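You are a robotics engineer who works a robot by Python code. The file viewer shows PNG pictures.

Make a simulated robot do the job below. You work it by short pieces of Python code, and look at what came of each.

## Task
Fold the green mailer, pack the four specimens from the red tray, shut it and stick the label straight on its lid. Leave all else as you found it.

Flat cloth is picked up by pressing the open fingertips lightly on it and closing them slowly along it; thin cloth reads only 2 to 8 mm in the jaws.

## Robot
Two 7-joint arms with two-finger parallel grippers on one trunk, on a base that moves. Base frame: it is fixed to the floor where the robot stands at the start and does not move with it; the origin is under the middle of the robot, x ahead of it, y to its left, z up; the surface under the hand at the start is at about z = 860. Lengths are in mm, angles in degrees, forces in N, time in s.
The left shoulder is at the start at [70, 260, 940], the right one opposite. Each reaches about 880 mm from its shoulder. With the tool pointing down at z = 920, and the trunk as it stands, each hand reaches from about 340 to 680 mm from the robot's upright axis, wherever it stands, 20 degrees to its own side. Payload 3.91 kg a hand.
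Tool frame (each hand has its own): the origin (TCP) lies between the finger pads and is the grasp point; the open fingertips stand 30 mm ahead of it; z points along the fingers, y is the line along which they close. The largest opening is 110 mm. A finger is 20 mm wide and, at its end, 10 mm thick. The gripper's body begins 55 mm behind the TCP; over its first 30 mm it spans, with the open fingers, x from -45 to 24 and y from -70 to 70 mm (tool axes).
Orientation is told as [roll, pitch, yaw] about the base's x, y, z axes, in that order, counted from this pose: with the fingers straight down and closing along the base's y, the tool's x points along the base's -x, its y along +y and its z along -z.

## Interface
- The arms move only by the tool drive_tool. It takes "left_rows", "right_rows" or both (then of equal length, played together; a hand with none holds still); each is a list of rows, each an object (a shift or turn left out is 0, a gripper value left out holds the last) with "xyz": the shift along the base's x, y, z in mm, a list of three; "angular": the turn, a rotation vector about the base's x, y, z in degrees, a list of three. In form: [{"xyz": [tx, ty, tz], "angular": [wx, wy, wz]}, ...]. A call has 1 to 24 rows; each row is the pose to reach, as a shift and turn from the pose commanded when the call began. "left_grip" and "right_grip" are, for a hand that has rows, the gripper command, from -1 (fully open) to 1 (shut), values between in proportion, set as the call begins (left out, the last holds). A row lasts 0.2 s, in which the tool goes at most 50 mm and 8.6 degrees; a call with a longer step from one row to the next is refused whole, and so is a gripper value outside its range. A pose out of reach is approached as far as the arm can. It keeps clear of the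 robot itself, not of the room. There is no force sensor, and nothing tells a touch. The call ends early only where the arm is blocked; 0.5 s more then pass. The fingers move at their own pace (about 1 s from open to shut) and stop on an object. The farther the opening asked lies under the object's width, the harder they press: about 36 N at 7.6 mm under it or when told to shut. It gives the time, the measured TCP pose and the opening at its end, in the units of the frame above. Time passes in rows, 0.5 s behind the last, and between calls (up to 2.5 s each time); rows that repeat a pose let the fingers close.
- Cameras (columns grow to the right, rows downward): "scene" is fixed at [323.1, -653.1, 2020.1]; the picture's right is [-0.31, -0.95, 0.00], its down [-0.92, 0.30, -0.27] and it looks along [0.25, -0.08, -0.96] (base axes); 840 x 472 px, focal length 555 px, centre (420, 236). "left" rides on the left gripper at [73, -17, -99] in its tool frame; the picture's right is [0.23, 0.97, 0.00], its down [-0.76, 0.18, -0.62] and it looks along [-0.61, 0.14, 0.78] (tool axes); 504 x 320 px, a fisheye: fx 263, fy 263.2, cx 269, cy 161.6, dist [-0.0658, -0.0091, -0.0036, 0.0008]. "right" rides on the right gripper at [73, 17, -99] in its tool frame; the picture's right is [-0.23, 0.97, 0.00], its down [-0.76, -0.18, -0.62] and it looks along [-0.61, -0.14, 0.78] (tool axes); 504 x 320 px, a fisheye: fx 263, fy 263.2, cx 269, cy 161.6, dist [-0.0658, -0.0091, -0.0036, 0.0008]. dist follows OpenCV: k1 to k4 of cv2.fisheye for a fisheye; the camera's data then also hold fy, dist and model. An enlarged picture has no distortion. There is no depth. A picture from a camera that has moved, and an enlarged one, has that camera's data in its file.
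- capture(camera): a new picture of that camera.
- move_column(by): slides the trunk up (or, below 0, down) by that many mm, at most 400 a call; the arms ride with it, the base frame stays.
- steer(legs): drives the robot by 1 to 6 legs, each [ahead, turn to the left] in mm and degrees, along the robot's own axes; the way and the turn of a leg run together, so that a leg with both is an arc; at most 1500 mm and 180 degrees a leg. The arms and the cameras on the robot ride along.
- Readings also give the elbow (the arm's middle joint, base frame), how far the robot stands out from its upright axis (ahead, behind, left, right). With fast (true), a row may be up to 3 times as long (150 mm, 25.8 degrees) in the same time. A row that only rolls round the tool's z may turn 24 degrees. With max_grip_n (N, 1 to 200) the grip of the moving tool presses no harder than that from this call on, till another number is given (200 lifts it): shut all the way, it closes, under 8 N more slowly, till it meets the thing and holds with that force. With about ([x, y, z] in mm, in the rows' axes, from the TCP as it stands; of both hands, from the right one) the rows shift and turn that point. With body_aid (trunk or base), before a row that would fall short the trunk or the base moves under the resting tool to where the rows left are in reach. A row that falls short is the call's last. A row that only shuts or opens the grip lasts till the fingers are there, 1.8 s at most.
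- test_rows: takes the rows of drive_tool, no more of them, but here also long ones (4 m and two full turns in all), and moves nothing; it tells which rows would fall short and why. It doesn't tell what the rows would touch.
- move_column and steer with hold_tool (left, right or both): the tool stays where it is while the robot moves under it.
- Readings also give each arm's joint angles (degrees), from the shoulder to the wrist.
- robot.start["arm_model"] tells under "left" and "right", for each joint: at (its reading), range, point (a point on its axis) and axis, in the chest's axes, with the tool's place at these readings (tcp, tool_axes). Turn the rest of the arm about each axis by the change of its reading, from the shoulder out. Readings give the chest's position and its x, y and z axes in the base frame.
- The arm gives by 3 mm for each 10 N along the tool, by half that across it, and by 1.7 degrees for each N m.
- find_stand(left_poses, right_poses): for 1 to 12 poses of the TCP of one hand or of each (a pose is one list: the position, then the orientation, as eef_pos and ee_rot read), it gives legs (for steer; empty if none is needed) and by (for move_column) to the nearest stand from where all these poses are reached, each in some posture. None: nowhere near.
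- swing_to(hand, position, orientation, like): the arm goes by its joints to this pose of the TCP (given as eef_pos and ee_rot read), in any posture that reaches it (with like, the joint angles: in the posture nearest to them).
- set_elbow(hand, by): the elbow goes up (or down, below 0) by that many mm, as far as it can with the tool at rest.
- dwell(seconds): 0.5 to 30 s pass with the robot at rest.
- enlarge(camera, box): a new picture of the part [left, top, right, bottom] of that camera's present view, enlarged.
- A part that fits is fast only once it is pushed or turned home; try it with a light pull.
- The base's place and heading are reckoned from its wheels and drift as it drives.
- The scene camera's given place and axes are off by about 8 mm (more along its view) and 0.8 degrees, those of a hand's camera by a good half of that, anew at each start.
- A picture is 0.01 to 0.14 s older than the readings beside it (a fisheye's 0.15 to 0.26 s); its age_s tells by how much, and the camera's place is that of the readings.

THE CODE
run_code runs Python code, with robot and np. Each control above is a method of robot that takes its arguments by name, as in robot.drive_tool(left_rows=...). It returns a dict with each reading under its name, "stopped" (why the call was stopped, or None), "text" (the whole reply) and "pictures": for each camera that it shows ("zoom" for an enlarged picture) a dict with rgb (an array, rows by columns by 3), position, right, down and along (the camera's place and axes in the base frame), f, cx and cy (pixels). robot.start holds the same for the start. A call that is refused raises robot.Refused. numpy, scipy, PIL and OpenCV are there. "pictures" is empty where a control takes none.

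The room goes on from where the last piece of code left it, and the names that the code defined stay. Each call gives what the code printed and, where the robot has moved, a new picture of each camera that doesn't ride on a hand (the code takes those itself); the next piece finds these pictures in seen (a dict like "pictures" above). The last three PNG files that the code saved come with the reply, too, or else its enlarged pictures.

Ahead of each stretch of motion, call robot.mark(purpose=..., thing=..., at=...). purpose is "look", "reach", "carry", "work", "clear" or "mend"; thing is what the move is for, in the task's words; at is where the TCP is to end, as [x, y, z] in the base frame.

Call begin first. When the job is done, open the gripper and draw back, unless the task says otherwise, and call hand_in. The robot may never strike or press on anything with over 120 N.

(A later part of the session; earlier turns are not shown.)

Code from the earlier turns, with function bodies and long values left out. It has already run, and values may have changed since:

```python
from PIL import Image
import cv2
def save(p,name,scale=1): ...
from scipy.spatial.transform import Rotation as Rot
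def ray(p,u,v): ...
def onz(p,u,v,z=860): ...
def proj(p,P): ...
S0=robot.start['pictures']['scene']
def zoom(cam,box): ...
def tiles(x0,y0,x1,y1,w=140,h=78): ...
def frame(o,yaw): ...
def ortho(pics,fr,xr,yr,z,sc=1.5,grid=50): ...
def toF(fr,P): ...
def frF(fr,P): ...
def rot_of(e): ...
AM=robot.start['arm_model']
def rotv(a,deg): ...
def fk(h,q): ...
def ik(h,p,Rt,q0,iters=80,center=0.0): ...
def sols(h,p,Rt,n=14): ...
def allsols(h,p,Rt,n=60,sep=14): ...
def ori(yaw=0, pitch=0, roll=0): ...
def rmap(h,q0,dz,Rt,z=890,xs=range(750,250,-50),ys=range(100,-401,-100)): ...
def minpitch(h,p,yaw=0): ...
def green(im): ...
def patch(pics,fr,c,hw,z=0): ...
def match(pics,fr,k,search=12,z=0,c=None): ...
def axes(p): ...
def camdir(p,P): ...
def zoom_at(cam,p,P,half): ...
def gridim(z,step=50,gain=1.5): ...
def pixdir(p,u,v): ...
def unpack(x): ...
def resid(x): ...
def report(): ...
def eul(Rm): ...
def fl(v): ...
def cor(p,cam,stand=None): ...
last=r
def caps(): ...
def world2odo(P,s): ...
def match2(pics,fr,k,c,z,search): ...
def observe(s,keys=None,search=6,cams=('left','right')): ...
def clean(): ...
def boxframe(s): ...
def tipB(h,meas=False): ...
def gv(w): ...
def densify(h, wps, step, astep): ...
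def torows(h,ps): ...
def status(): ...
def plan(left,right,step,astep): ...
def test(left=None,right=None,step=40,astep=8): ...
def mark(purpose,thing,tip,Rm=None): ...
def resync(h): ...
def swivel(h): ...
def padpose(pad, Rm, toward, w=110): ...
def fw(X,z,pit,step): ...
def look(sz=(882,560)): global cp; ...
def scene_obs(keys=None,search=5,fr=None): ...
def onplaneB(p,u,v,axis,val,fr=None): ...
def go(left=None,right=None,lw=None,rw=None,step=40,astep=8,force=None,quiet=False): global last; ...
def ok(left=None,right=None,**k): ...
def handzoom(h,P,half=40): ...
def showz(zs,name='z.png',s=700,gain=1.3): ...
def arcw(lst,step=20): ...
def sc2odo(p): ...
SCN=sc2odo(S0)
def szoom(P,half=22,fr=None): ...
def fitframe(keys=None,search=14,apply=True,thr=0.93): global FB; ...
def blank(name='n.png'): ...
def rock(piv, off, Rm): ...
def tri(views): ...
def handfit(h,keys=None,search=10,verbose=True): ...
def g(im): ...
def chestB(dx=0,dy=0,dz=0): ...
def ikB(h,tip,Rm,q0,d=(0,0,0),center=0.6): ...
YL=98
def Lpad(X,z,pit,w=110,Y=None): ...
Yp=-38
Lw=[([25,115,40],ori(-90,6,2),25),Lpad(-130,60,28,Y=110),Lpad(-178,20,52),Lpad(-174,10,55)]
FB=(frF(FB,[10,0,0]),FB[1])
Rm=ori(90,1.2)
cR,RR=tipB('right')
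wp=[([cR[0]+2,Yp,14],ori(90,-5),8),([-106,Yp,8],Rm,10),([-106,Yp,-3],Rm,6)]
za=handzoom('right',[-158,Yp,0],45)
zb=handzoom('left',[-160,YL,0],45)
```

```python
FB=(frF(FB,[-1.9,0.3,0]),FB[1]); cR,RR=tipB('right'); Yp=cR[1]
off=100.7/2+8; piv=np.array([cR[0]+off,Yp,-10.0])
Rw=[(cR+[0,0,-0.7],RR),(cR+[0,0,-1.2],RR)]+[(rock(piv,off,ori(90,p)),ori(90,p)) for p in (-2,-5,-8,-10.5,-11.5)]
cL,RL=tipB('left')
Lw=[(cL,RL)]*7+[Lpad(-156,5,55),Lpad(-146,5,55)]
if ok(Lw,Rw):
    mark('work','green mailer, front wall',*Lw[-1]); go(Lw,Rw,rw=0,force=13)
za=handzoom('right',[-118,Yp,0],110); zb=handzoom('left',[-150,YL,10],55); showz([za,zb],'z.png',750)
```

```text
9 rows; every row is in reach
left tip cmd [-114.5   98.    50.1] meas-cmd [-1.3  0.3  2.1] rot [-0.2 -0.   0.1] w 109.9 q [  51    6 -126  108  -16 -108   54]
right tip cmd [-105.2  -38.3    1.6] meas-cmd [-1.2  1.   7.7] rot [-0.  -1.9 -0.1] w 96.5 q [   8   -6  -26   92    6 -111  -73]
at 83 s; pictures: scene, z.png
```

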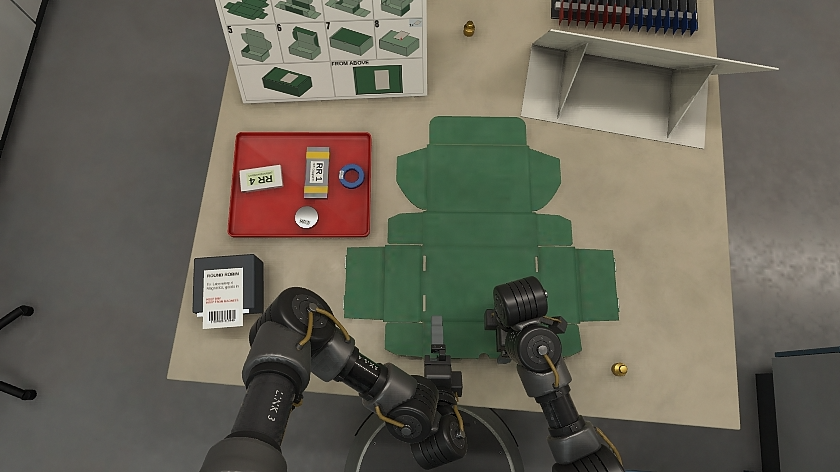

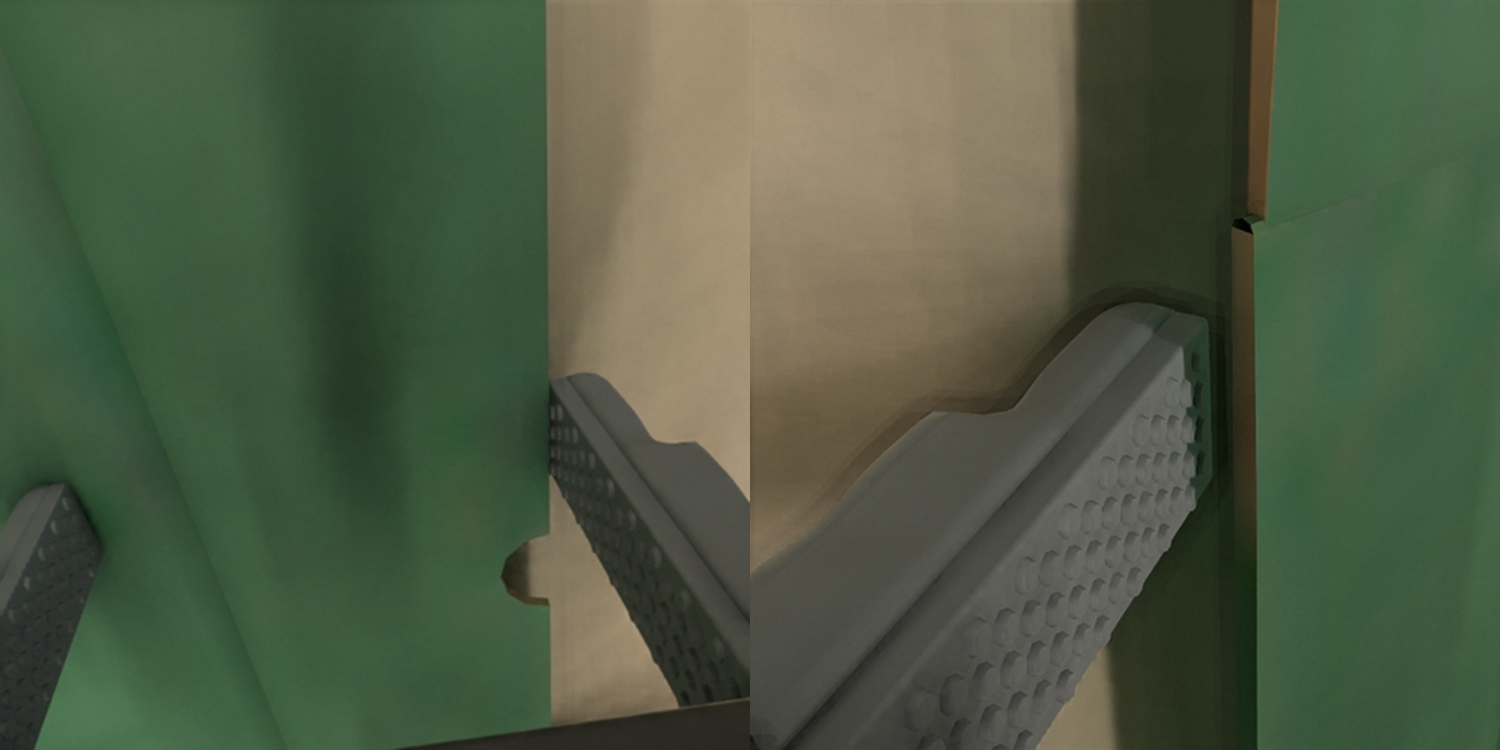

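```python
k=504/750
print('L pad edge',onplaneB(zb,(1208-750)*k,400*k,2,6).round(1),'wall underside edge',onplaneB(zb,(1236-750)*k,400*k,2,15).round(1),'cam',toF(FB,zb['position']).round())
mark('work','green mailer, front wall',*Lpad(-118,50,42))
go([Lpad(-140,6,55)],quiet=True)
cR,RR=tipB('right')
def onarc(th,r,n=0,H=(-80.5,0)):  # point at radius r on the front wall turned th, n below its inner face
    t=np.radians(th); return H[0]-r*np.cos(t)-n*np.sin(t), r*np.sin(t)-n*np.cos(t)
Lw=[Lpad(-140,6.5,55)]*2
for th,pit in ((20,55),(29,54),(38,50),(47,44),(56,37)):
    ex,ez=onarc(th,77.5,2.5); d=np.array([np.sin(np.radians(pit)),-np.cos(np.radians(pit))])*17
    Lw.append(Lpad(ex+d[0]+2,ez+d[1],pit))
piv=np.array([cR[0]+(96.5/2+8)*np.cos(np.radians(11.5)),Yp,-9.5])
Rw=[(rock(piv,63,ori(90,p)),ori(90,p)) for p in (-11,-11,-10,-9,-8,-7,-6)]
if ok(Lw,Rw): go(Lw,Rw,rw=110,force=200)
look()
```

```text
L pad edge [-146.3   98.7    6. ] wall underside edge [-149.8  103.8   15. ] cam [-228.  170.  114.]
7 rows; every row is in reach
left tip cmd [-69.8  98.   82.4] meas-cmd [-1.9  0.4  0.4] rot [0.2 0.1 0.2] w 109.9 q [ 35  19 -87 114  -7 -98   7]
right tip cmd [-112.8  -38.3   -2.9] meas-cmd [3.8 3.2 8. ] rot [ 0.1 -2.2 -0.3] w 110.0 q [   5   -3  -29   97    6 -106  -70]
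at 87 s; pictures: scene, l.png
```

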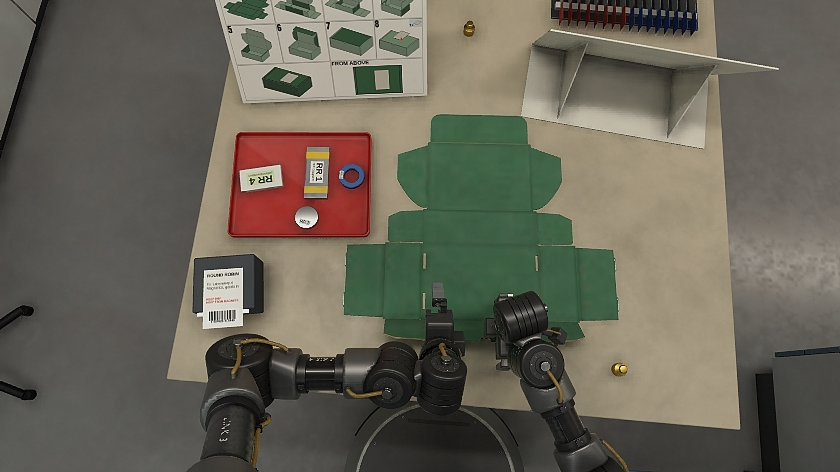

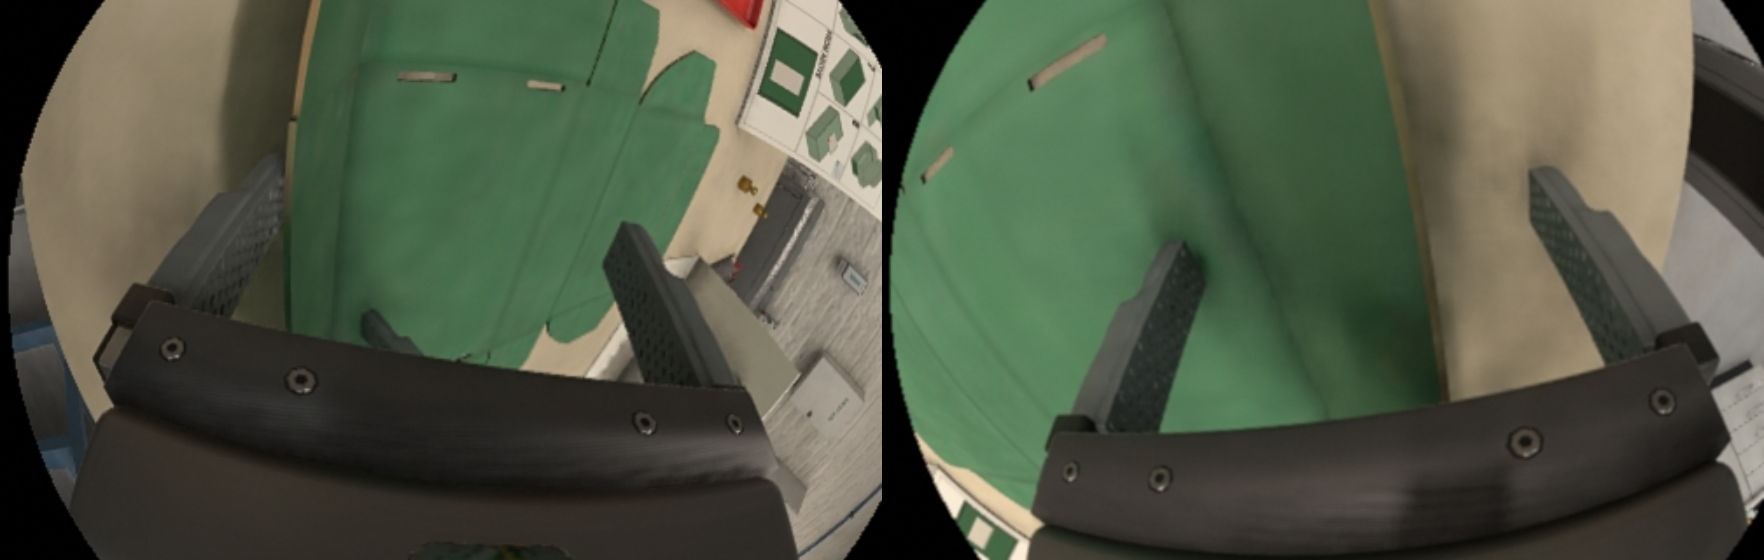

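```python
fitframe(['s1','s2','s3','il_b','il_f','ir_b','ir_f','tl','ebr','ebl','dl','dr','gl','gr','kl','kr']); status()
z=szoom([385,-90,0],45); Image.fromarray(ortho([z],FB,(300,470),(-230,30),0,sc=4,grid=10)).save('o1.png')
```

```text
shift [3.9 0.4] turn -0.63 ['s1', 's3', 'il_b', 'il_f', 'ir_b', 'ir_f', 'tl', 'ebr', 'ebl', 'dl', 'dr', 'gl', 'gr', 'kl', 'kr'] res 0.28
left tip cmd [-74.7  96.8  82.4] meas-cmd [-1.9  0.3  0.4] rot [0.2 0.1 0.2] w 109.9 q [ 35  19 -87 114  -7 -98   7]
right tip cmd [-116.2  -40.    -2.9] meas-cmd [3.8 3.3 8. ] rot [ 0.1 -2.2 -0.3] w 110.0 q [   5   -3  -29   97    6 -106  -70]
at 87 s; pictures: o1.png
```

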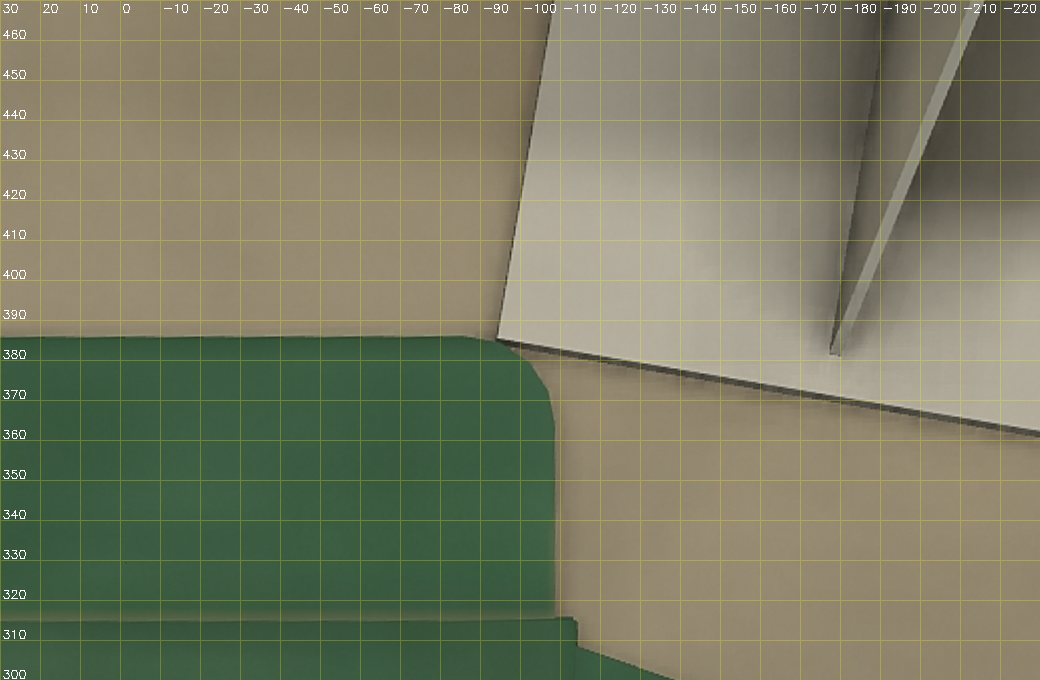

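```python
def moved(box):
    a=cv2.cvtColor(S0['rgb'][box[1]:box[3],box[0]:box[2]],cv2.COLOR_RGB2GRAY).astype(np.float32)
    b=cv2.cvtColor(robot.capture(camera='scene')['pictures']['scene']['rgb'][box[1]:box[3],box[0]:box[2]],cv2.COLOR_RGB2GRAY).astype(np.float32)
    cc,Wm=cv2.findTransformECC(a,b,np.eye(2,3,dtype=np.float32),cv2.MOTION_EUCLIDEAN); return round(cc,3),Wm.round(3).tolist()
print('bookend',moved([545,35,720,112]))
cR,RR=tipB('right'); Yp=cR[1]
Rw=[([cR[0]+1,Yp,-1.5],ori(90,-4)),([cR[0]+2,Yp,-2],ori(90,-3))]+[([x,Yp,-2.5],ori(90,-2)) for x in (-110,-106,-102,-99,-98,-98)]
Rw=[(np.array(p)+[0,0,1e-3*i],Rm) for i,(p,Rm) in enumerate(Rw)]
if ok(None,Rw):
    mark('work','green mailer, front wall',*Rw[-1]); go(None,Rw,rw=0,force=15)
look()
```

```text
bookend (0.995, [[1.0, -0.0010000000474974513, 0.008999999612569809], [0.0010000000474974513, 1.0, -0.18199999630451202]])
8 rows; every row is in reach
left tip cmd [-74.7  96.8  82.4] meas-cmd [-0.1 -0.5  1.2] rot [0.2 0.1 0.2] w 109.9 q [ 35  19 -87 114  -7 -97   7]
right tip cmd [-98.  -40.   -2.5] meas-cmd [2.7 0.8 3.4] rot [ 0.1 -0.7  0.2] w 73.0 q [   6   -3  -29   96    6 -103  -69]
at 89 s; pictures: scene, l.png
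```

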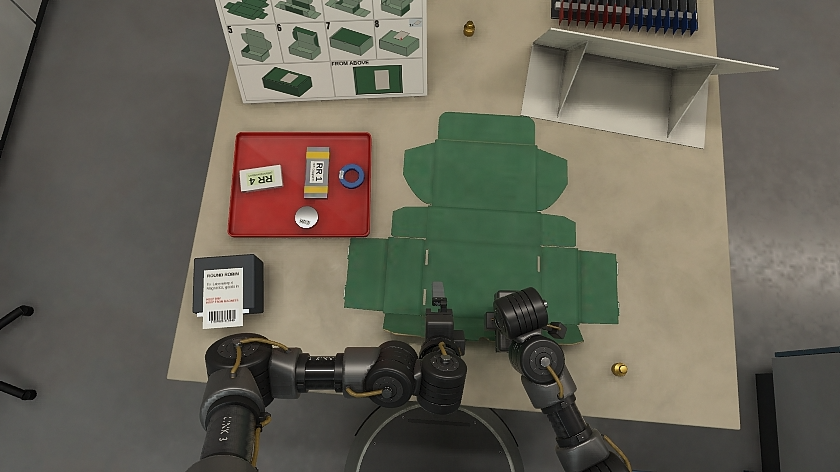

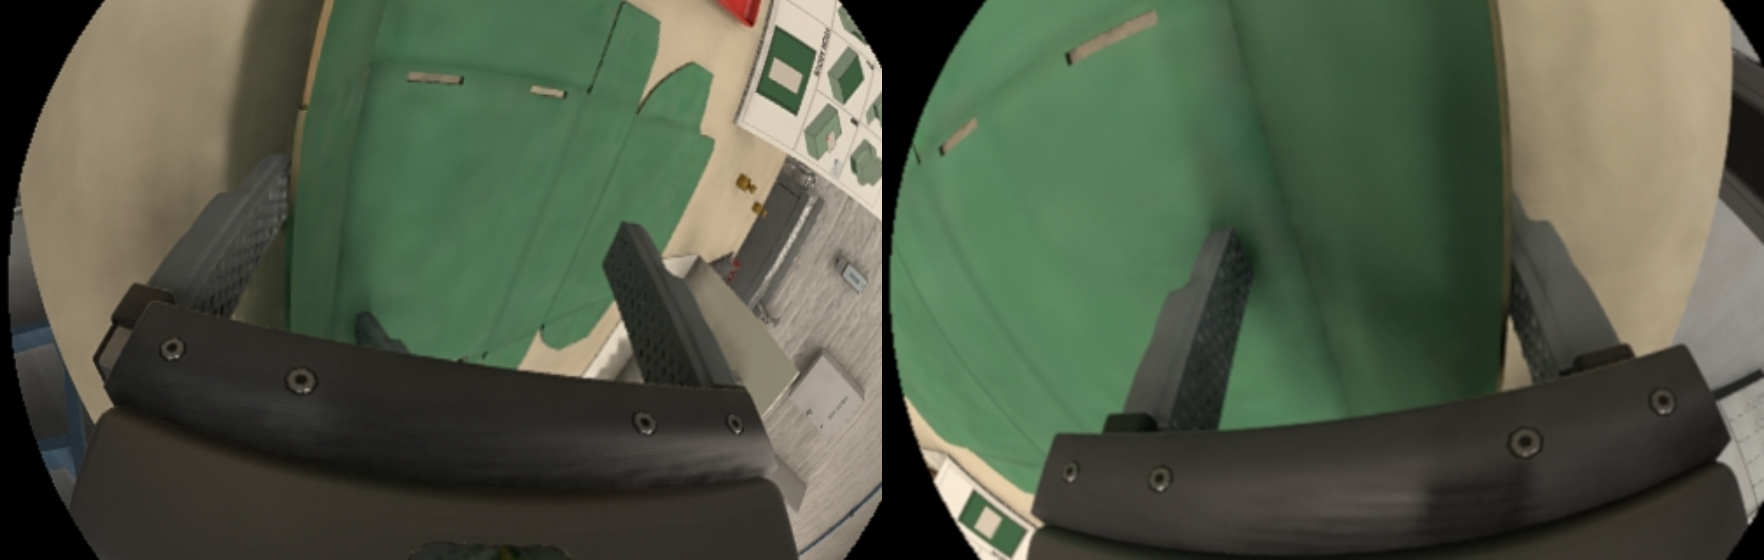

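```python
r=robot.capture(camera='scene'); print(r['text']); save(r['pictures']['scene'],'s.png')
look()
z=szoom([385,-90,0],45); showz([z],'z.png',450)
```

```text
taken
at 91 s; pictures: s.png, l.png, z.png
```

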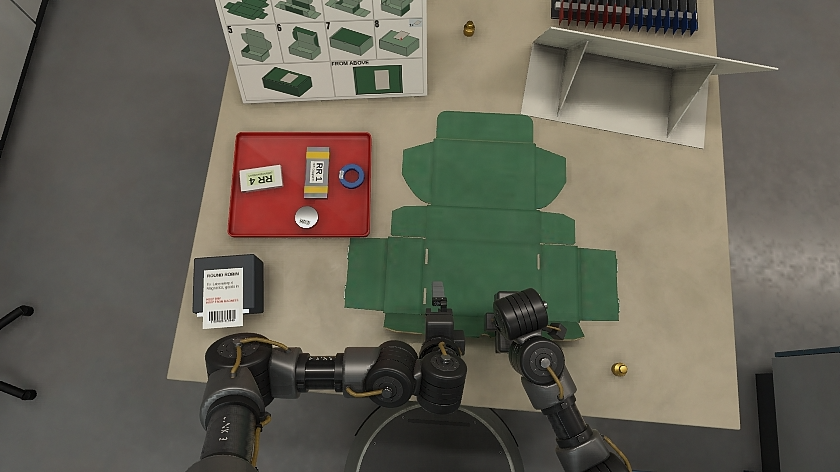

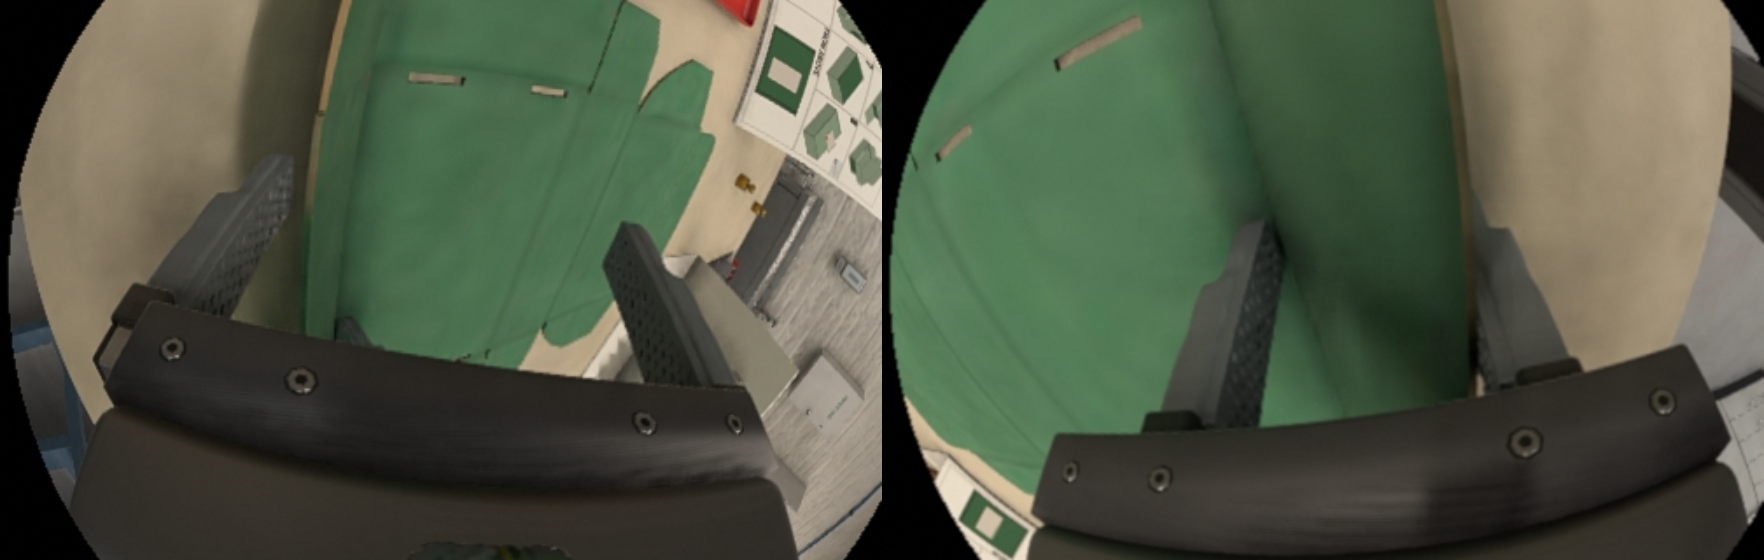

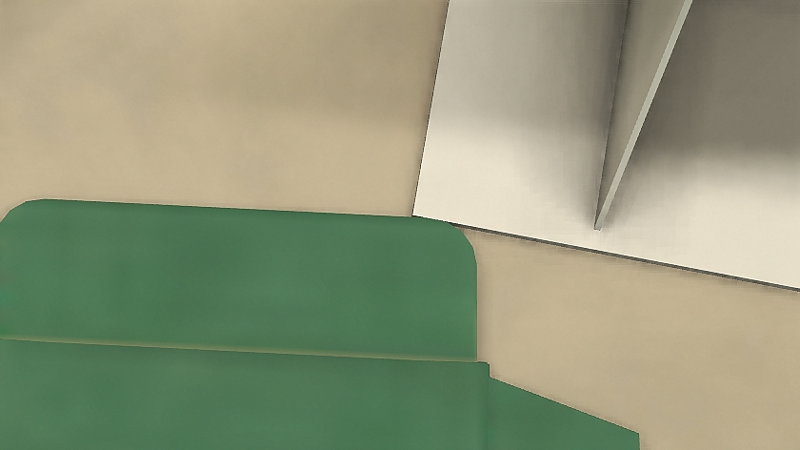

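```python
print('bookend',moved([545,35,720,112]))
cL,RL=tipB('left'); cR,RR=tipB('right')
Lw=[(cL+[-25,5,12],ori(-90,37)),(cL+[-45,15,50],ori(-90,33)),(cL+[-45,25,75],ori(-90,28))]
Rw=[(cR,RR),(cR+[-6,0,0.5],ori(90,0)),(cR+[-18,0,0.7],ori(90,1)),(cR+[-32,0,0.7],ori(90,1)),(cR+[-46,0,0.7],ori(90,1)),(cR+[-60,0,0.7],ori(90,1))]
if ok(Lw,Rw):
    mark('carry','green mailer',*Rw[-1]); go(Lw,Rw,rw=0,force=25)
look(); print('bookend',moved([545,35,720,112]))
```

```text
bookend (0.988, [[1.0, -0.008999999612569809, 0.4659999907016754], [0.008999999612569809, 1.0, -2.1679999828338623]])
6 rows; left hand would fall short: row 2, 3, 4, 5, 6 (row 2: the arm would meet the robot's body; short by 14.0 mm and 1.0 degrees; the last pose is in reach with the trunk moved by -50.0 mm; with body_aid the robot looks for a place from which the rows are in reach)
bookend (0.988, [[1.0, -0.008999999612569809, 0.4729999899864197], [0.008999999612569809, 1.0, -2.174999952316284]])
at 91 s; pictures: scene, l.png
```

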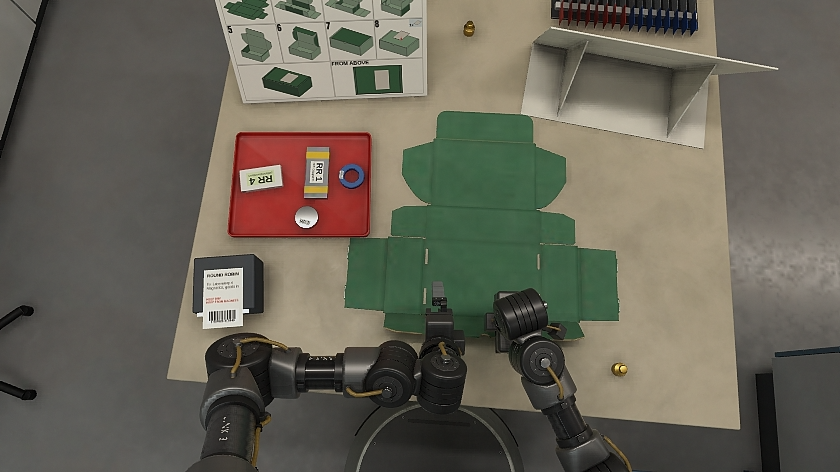

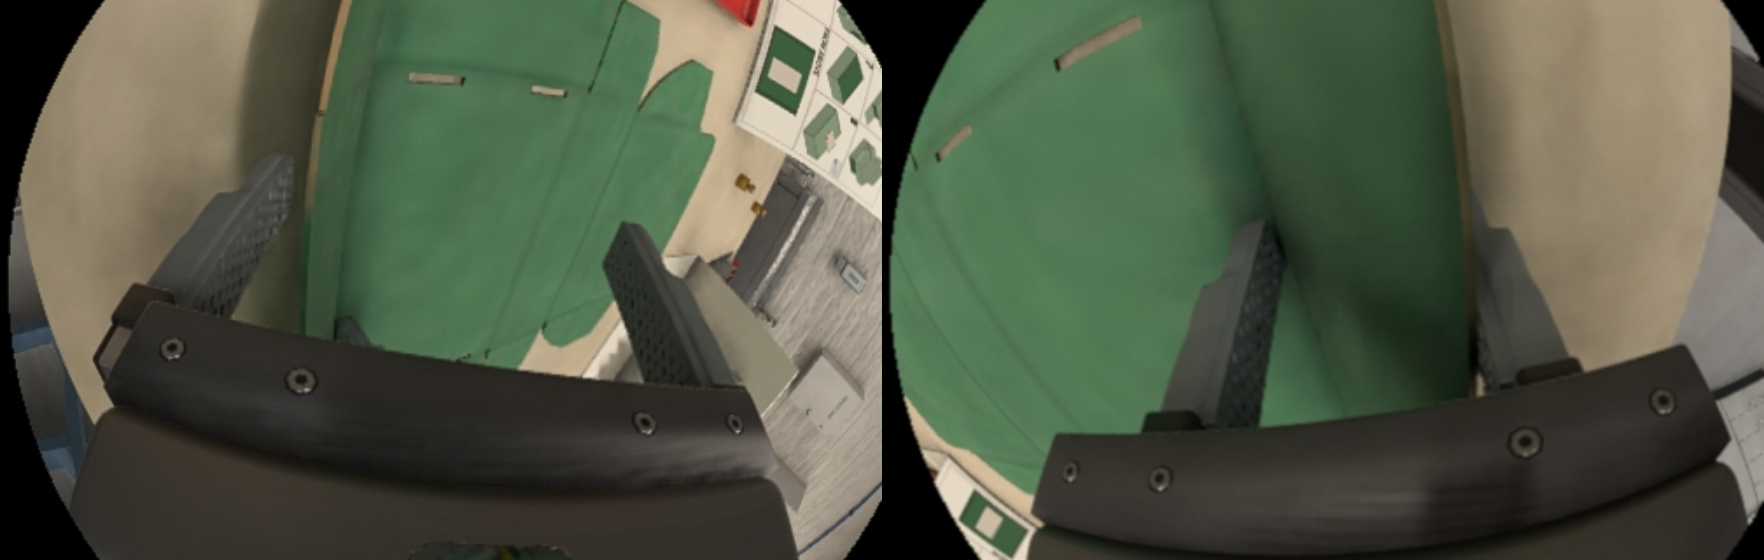

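```python
Rw=[(cR,RR),(cR+[-6,0,1],ori(90,2)),(cR+[-18,0,2],ori(90,5)),(cR+[-32,0,1.5],ori(90,5)),(cR+[-46,0,1],ori(90,3)),(cR+[-60,0,0.7],ori(90,1))]
for Lw in ([(cL+[-20,10,22],ori(-90,37)),(cL+[-22,35,52],ori(-90,32))],[(cL+[-18,20,22],ori(-90,34)),(cL+[-18,60,48],ori(-90,28))],[(cL+[-15,0,20],ori(-90,33)),(cL+[-10,20,45],ori(-90,25))]):
    test(Lw,Rw)
```

```text
6 rows; left hand would fall short: row 2, 3, 4, 5, 6 (row 2: the arm would meet the robot's body; short by 18.0 mm and 2.0 degrees; the last pose is in reach with the trunk moved by -100.0 mm; with body_aid the robot looks for a place from which the rows are in reach)
6 rows; left hand would fall short: row 2, 3, 4, 5, 6 (row 2: the arm would meet the robot's body; short by 21.0 mm and 3.0 degrees; the last pose is in reach with the trunk moved by -100.0 mm; with body_aid the robot looks for a place from which the rows are in reach)
6 rows; left hand would fall short: row 2, 3, 4, 5, 6 (row 2: the arm would meet the robot's body; short by 36.0 mm and 8.0 degrees; the last pose is in reach with the trunk moved by -50.0 mm; with body_aid the robot looks for a place from which the rows are in reach)
at 91 s; pictures: scene
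```

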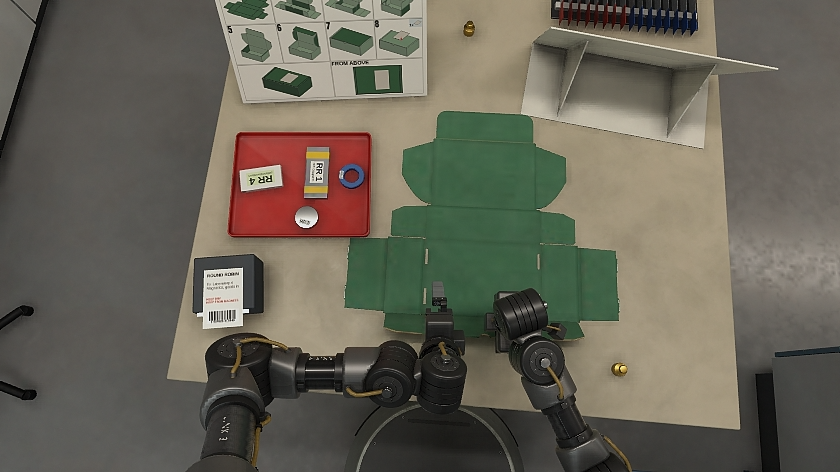

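```python
def selfmotion(h,q,steps=30,ds=4,pr=3):
    P,Rm,pts,axs=fk(h,q); lim=np.array(AM[h]['range'])
    for sg in (1,-1):
        qq=np.array(q,float); n0=None
        for i in range(steps):
            _,_,pts,axs=fk(h,qq); J=np.vstack([np.cross(axs,P-pts).T,axs.T*200]); n=np.linalg.svd(J)[2][-1]
            n*=np.sign(n[2])*sg if n0 is None else np.sign(n@n0); n0=n
            qq=qq+n*ds
            if (qq<lim[:,0]).any() or (qq>lim[:,1]).any(): break
            qq=ik(h,P,Rm,qq,10)[0]
            if i%pr==pr-1: print(sg,qq.round(),fk(h,qq)[2][3].round(),round(camgap(h,qq)))
def camgap(h,q):
    P,Rm,pts,axs=fk(h,q); c=P+Rm@np.array([73,17 if h=='right' else -17,-105]); a,b=pts[3],pts[4]
    t=np.clip((c-a)@(b-a)/((b-a)@(b-a)),0,1); return np.linalg.norm(c-a-t*(b-a))
q=np.array(last['left_joint angles']); print(q,camgap('left',q)); selfmotion('left',q)
for Lw in ([(cL+[-20,0,22],ori(-90,42)),(cL+[-22,0,50],ori(-90,46))],[(cL+[-18,0,22],ori(-105,37)),(cL+[-18,20,50],ori(-120,33))],[(cL+[-18,0,22],ori(-80,37)),(cL+[-18,20,50],ori(-60,33))]):
    test(Lw); test(Lw,Rw)
```

```text
[ 34.9  19.  -86.7 114.3  -7.  -97.4   6.6] 79.43180209014268
1 [ 32.  19. -81. 114. -16. -98.  11.] [ 270.  352. -310.] 81
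1 [ 29.  18. -76. 114. -26. -98.  15.] [ 258.  347. -318.] 83
1 [ 27.  16. -71. 114. -35. -98.  19.] [ 246.  340. -327.] 84
1 [ 24.  15. -65. 113. -45. -99.  23.] [ 234.  330. -335.] 85
1 [  22.   13.  -60.  112.  -54. -100.   28.] [ 222.  318. -343.] 85
1 [  19.   10.  -55.  112.  -64. -101.   31.] [ 210.  304. -350.] 85
1 [  17.    8.  -50.  111.  -73. -102.   35.] [ 198.  288. -356.] 83
1 [  14.    5.  -44.  110.  -82. -104.   38.] [ 185.  269. -362.] 80
-1 [ 38.  19. -92. 114.   2. -97.   2.] [ 294.  355. -292.] 78
-1 [ 40.  19. -98. 114.  12. -97.  -2.] [ 306.  353. -283.] 76
-1 [  43.   18. -103.  114.   21.  -98.   -6.] [ 318.  349. -274.] 75
-1 [  46.   17. -108.  114.   31.  -98.  -10.] [ 329.  342. -265.] 74
-1 [  48.   15. -113.  113.   40.  -99.  -15.] [ 340.  333. -256.] 73
-1 [  51.   14. -119.  113.   50.  -99.  -19.] [ 351.  322. -247.] 73
-1 [  53.   11. -124.  112.   59. -100.  -23.] [ 362.  309. -238.] 72
-1 [  56.    9. -129.  111.   68. -102.  -26.] [ 371.  294. -228.] 71
-1 [  58.    6. -134.  110.   78. -103.  -30.] [ 380.  275. -218.] 69
2 rows; every row is in reach
6 rows; every row is in reach
4 rows; left hand would fall short: row 2, 3, 4 (row 2: the arm would meet the robot's body; short by 5.0 mm and 3.0 degrees; another posture of the arm reaches the last pose; with body_aid the robot looks for a place from which the rows are in reach)
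6 rows; left hand would fall short: row 2, 3, 4, 5, 6 (row 2: the arm would meet the robot's body; short by 5.0 mm and 3.0 degrees; another posture of the arm reaches the last pose; with body_aid the robot looks for a place from which the rows are in reach)
5 rows; every row is in reach
6 rows; every row is in reach
at 91 s; pictures: scene
```

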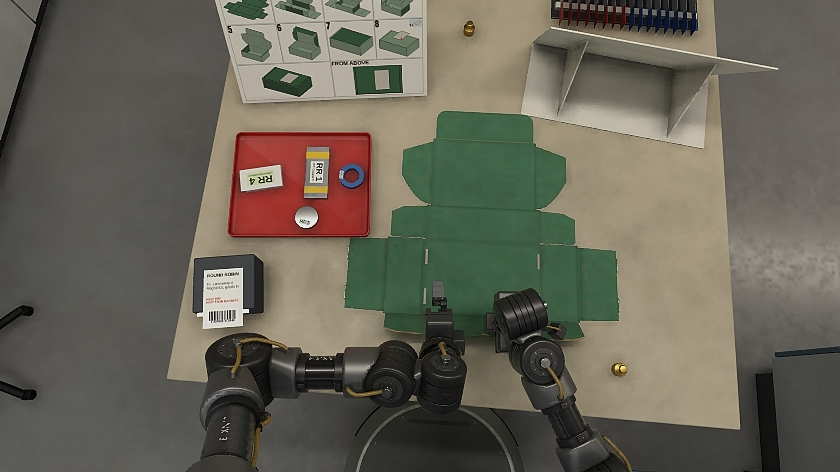

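```python
Lw=[(cL+[-20,0,22],ori(-90,42)),(cL+[-22,0,50],ori(-90,46))]
mark('carry','green mailer',*Rw[-1]); go(Lw,Rw,rw=0,force=25)
look(); print('bookend',moved([545,35,720,112]))
```

```text
left tip cmd [-96.7  96.8 132.4] meas-cmd [ 0.3 -1.6  0.9] rot [0.2 0.1 0.1] w 109.9 q [  44   17  -99  123  -12 -109   22]
right tip cmd [-158.   -40.    -1.8] meas-cmd [-1.3  1.3  3.2] rot [-0.1 -0.1 -0.1] w 3.0 q [  -1    4  -38  107    9 -103  -64]
bookend (0.985, [[1.0, -0.010999999940395355, 0.4959999918937683], [0.010999999940395355, 1.0, -2.3929998874664307]])
at 93 s; pictures: scene, l.png
```

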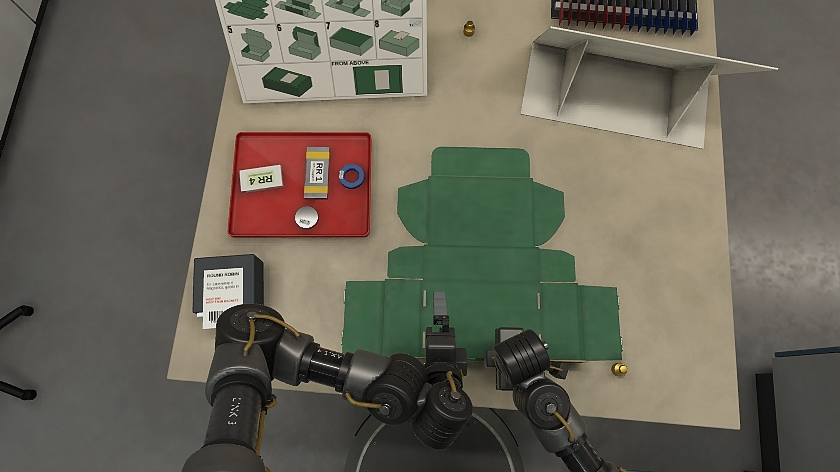

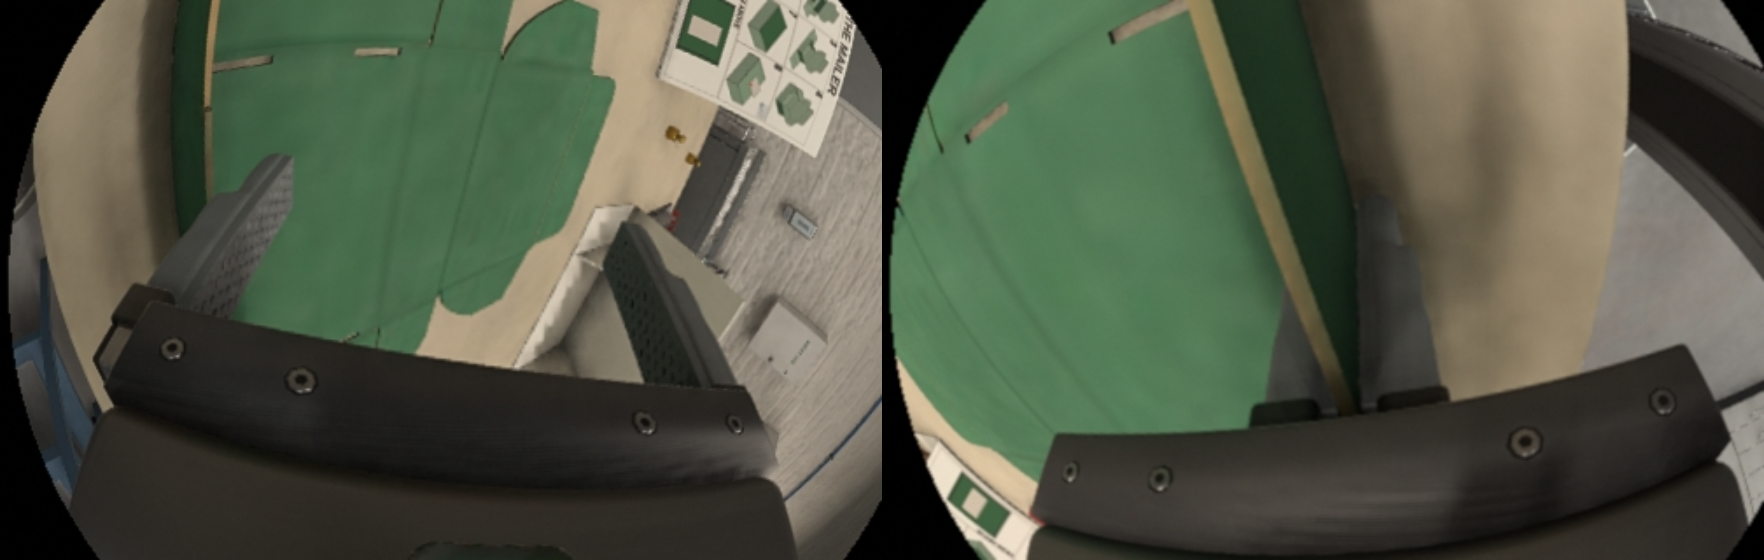

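```python
def guess(pairs,z=0):
    # pairs: model point -> scene pixel; sets FB roughly
    global FB
    A=np.array([a for a,b in pairs],float); Bp=np.array([onplaneB(SCN,*b,2,z)[:2] for a,b in pairs])
    Ac=A-A.mean(0);Bc=Bp-Bp.mean(0); ang=np.degrees(np.arctan2((Ac[:,0]*Bc[:,1]-Ac[:,1]*Bc[:,0]).sum(),(Ac*Bc).sum()))
    R2=rotv([0,0,1],ang); t=Bp.mean(0)-R2[:2,:2]@A.mean(0); FB=(frF(FB,[*t,0]),FB[1]@R2); print('guess',t.round(1),round(ang,2))
guess([((74,284.5),(345,281)),((74,-284.5),(618,288)),((284,183),(398,188)),((284,-183),(564,192))])
fitframe(['s1','s3','il_b','ir_b','ir_f','tl','tr','ebr','ebl','dl','dr','gl','gr','kl','kr']); status()
def chestinfo(): print('chest',toF(FB,last['chest position']).round(1),'heading',np.degrees(np.arctan2(*(FB[1].T@np.array(last['chest axes'][0]))[[1,0]])).round(2))
chestinfo()
def topview(xr,yr,z=0,sc=1.5,grid=50,name='o1.png',n=3):
    cs=np.array([[x,y,z] for x in xr for y in yr],float); uv=proj(SCN,frF(FB,cs)); u0,v0=np.clip(uv.min(0),0,None); u1,v1=np.minimum(uv.max(0),[840,472])
    w=int(max((u1-u0)/n+8,60)); h=int(w*0.56); ps=[]
    for v in np.arange(v0,v1,h-5):
        for u in np.arange(u0,u1,w-5):
            uu=int(min(u,840-w)); vv=int(min(v,472-h)); ps.append(sc2odo(zoom('scene',[uu,vv,uu+w,vv+h])))
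    Image.fromarray(ortho(ps,FB,xr,yr,z,sc=sc,grid=grid)).save(name); return ps
_=topview((-200,450),(-400,650),sc=1.3)
def Rtool(z,y):
    z=np.array(z,float); z/=np.linalg.norm(z); y=np.array(y,float); y=y-z*(y@z); y/=np.linalg.norm(y); return np.stack([np.cross(y,z),y,z],1)
def lidpose(th,lam,alpha=0,base=(-80.5,0)):
    # floor tilted alpha about the front crease, back wall at th to the floor, lid at lam to the table; returns lid hinge and lid axes
    a=np.radians(alpha); t=np.radians(th+alpha); H=np.array([base[0]+160.5*np.cos(a)+77*np.cos(t),0,base[1]+160.5*np.sin(a)+77*np.sin(t)])
    return H,rotv([0,1,0],-lam)
def flapgrip(H,Rl,beta,gam,sg,back=0,X=95):
    Rf=rotv([1,0,0],gam)   # left flap folded up by gam
    z=Rf@np.array([np.sin(np.radians(beta)),-np.cos(np.radians(beta)),0]); y=Rf@np.array([0,0,sg])
    tip=np.array([X,116,0])+Rf@np.array([0,24,0])-z*back
    return H+Rl@tip,Rl@Rtool(z,y)
for sg in (1,-1):
  for beta,gam in ((0,25),(25,25),(25,40)):
    print('sg',sg,beta,gam); q=np.array(last['left_joint angles']); c0,Rc=tipB('left')
    p1,R1=flapgrip(np.array([157,0,50.]),np.eye(3),beta,gam,sg)
    rv=Rot.from_matrix(R1@Rc.T).as_rotvec(); print(' turn',np.degrees(np.linalg.norm(rv)).round())
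    for s in np.linspace(0.1,1,10): q,e,mg,pts=ikB('left',c0+(p1-c0)*s,Rot.from_rotvec(rv*s).as_matrix()@Rc,q)
    print('  ',q.round(),round(e,1),round(camgap('left',q)))
    for th,lam in ((30,25),(60,50),(90,80),(120,95)):
        q,e,mg,pts=ikB('left',*flapgrip(*lidpose(th,lam),beta,gam,sg),q); print('  ',th,q.round(),round(e,1),round(camgap('left',q)),pts[3].round(),pts[5].round())
```

```text
guess [-79.6  -1. ] -0.19
shift [-0.5 -0.5] turn -0.05 ['s3', 'il_b', 'ir_b', 'ir_f', 'tl', 'tr', 'ebr', 'ebl', 'dl', 'dr', 'gl', 'gr', 'kl', 'kr'] res 0.19
left tip cmd [-17.   98.2 132.4] meas-cmd [ 0.3 -1.6  0.9] rot [0.2 0.1 0.1] w 109.9 q [  44   17  -99  123  -12 -109   22]
right tip cmd [-77.7 -38.8  -1.8] meas-cmd [-1.3  1.3  3.2] rot [-0.1 -0.1 -0.1] w 3.0 q [  -1    4  -38  107    9 -103  -64]
chest [-416.7   63.6  556.1] heading -2.52
sg 1 0 25
 turn 92.0
   [  56.    4. -109.    2.    0.   76.  -32.] 22.8 181
   30 [  50.    8. -137.    2.   63.   49.    4.] 1.9 190 [ 345.  295. -260.] [ 593.  299. -385.]
   60 [ -59.  -23. -147.    2.   84.   25.  172.] 991.1 161 [-236.   97. -155.] [-376.  -46. -312.]
   90 [ -66.  -23. -147.    2.   84.   25.  172.] 920.7 161 [-253.   97. -115.] [-412.  -45. -253.]
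   120 [ -66.  -23. -147.    2.   84.   27.  172.] 861.5 159 [-253.   97. -115.] [-412.  -45. -253.]
sg 1 25 25
 turn 73.0
   [ 43.  24. -64.  51. -23.  23. -66.] 0.0 184
   30 [ 34.  28. -64.  63.  -4.  24. -83.] 0.0 180 [ 277.  411. -280.] [ 513.  278. -431.]
   60 [ 28.  34. -69.  78.  16.  27. -99.] 0.0 176 [ 236.  445. -287.] [ 452.  275. -427.]
   90 [  25.   34.  -81.   79.   40.   42. -117.] 0.0 164 [ 213.  446. -299.] [ 392.  272. -461.]
   120 [  21.   31.  -85.   74.   51.   53. -126.] 0.0 152 [ 194.  431. -316.] [ 352.  271. -496.]
sg 1 25 40
 turn 73.0
   [ 45.  25. -63.  63. -30.   1. -68.] 0.0 180
   30 [ 34.  31. -64.  78.  -4.  -1. -87.] 0.0 179 [ 270.  430. -274.] [ 494.  246. -387.]
   60 [  27.   35.  -72.   91.   22.    3. -108.] 0.0 179 [ 225.  456. -287.] [ 416.  242. -396.]
   90 [  20.   33.  -81.   87.   47.   27. -129.] 0.0 168 [ 188.  441. -312.] [ 345.  239. -452.]
   120 [  14.   29.  -81.   79.   56.   44. -136.] 0.0 154 [ 156.  416. -335.] [ 305.  237. -500.]
sg -1 0 25
 turn 133.0
   [ 52.  -6.  71.  22.   0. -89. -32.] 24.3 90
   30 [ 47. -12.  83.  39. -46. -92. -19.] 0.1 82 [ 346.  209. -255.] [ 593.  300. -384.]
   60 [  60.  -23.  113.   82.  -36. -115.  -68.] 95.1 85 [ 374.  139. -193.] [ 490.  372. -342.]
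   90 [  67.  -23.  133.  103.  -23. -115. -121.] 167.6 129 [ 389.  133. -162.] [ 370.  370. -356.]
   120 [  61.  -23.  137.  107.  -18. -115. -147.] 196.7 144 [ 371.  132. -192.] [ 300.  359. -388.]
sg -1 25 25
 turn 137.0
   [ 59. -14. 103.  41.  51. -72. -98.] 0.0 148
   30 [  57.  -20.  106.   55.   49.  -91. -122.] 0.0 149 [ 373.  161. -205.] [ 514.  278. -431.]
   60 [  59.  -23.  118.   79.   15. -115. -118.] 75.6 126 [ 371.  138. -196.] [ 445.  335. -423.]
   90 [  58.  -23.  134.   83.   -3. -115. -138.] 135.7 139 [ 363.  133. -206.] [ 377.  309. -461.]
   120 [  52.  -23.  136.   81.   -8. -115. -153.] 179.2 146 [ 336.  133. -239.] [ 328.  302. -500.]
sg -1 25 40
 turn 126.0
   [ 36.  18. -34.  59. -46.  -9.  92.] 0.0 180
   30 [ 22.  22. -34.  77. -25.  -5.  74.] 0.0 179 [ 230.  384. -322.] [ 494.  246. -387.]
   60 [ 10.  25. -36.  92.  -7.   5.  55.] 0.0 180 [ 157.  405. -340.] [ 416.  242. -396.]
   90 [  2.  26. -42.  91.   8.  33.  32.] 0.0 186 [ 105.  407. -349.] [ 345.  239. -452.]
   120 [ -1.  25. -47.  84.  14.  51.  21.] 0.0 186 [  88.  401. -352.] [ 305.  237. -500.]
at 93 s; pictures: o1.png
```

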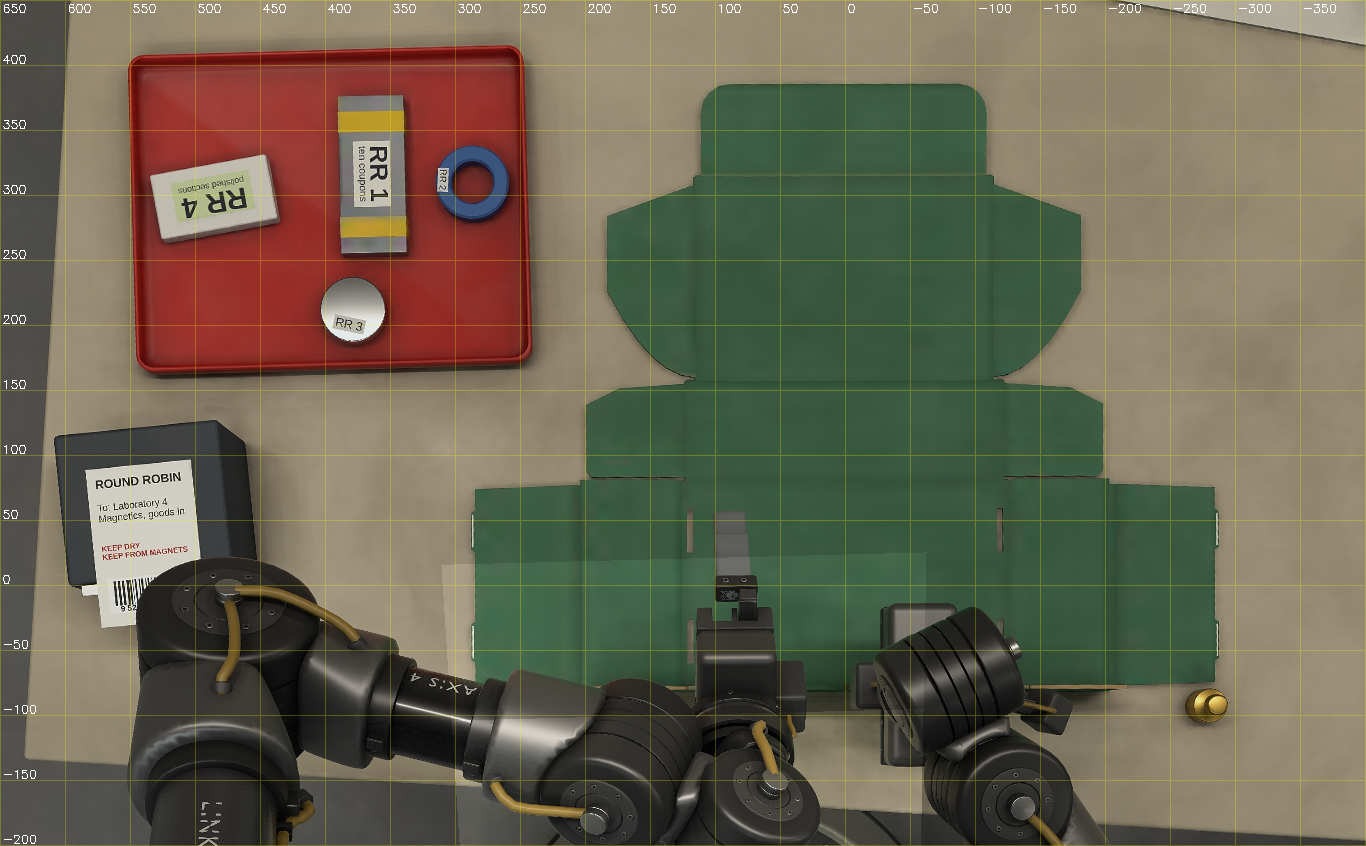

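```python
cR,RR=tipB('right')
RL_pre=flapgrip(np.array([157+15,20,42.]),rotv([1,0,0],7),18,20,1,back=95,X=100)
Lw=[([60,190,140],ori(-90,46,-25)),(RL_pre[0]+[-25,15,25],RL_pre[1])]
Rw=[(cR+[0,0,5.5],RR)]
if ok(Lw,Rw):
    mark('reach','green mailer, lid',*Lw[-1]); go(Lw,Rw,rw=90,force=200)
look()
za=handzoom('right',[-95,-60,40],120); showz([za],'z.png',800)
```

```text
14 rows; left hand would fall short: row 4, 5, 6, 7, 8, 9, 10, 11, 12, 13, 14 (row 4: joint 3 at its end (1 is at the shoulder); short by 18.0 mm and 4.0 degrees; another posture of the arm reaches the last pose; with body_aid the robot looks for a place from which the rows are in reach)
at 93 s; pictures: scene, l.png, z.png
```

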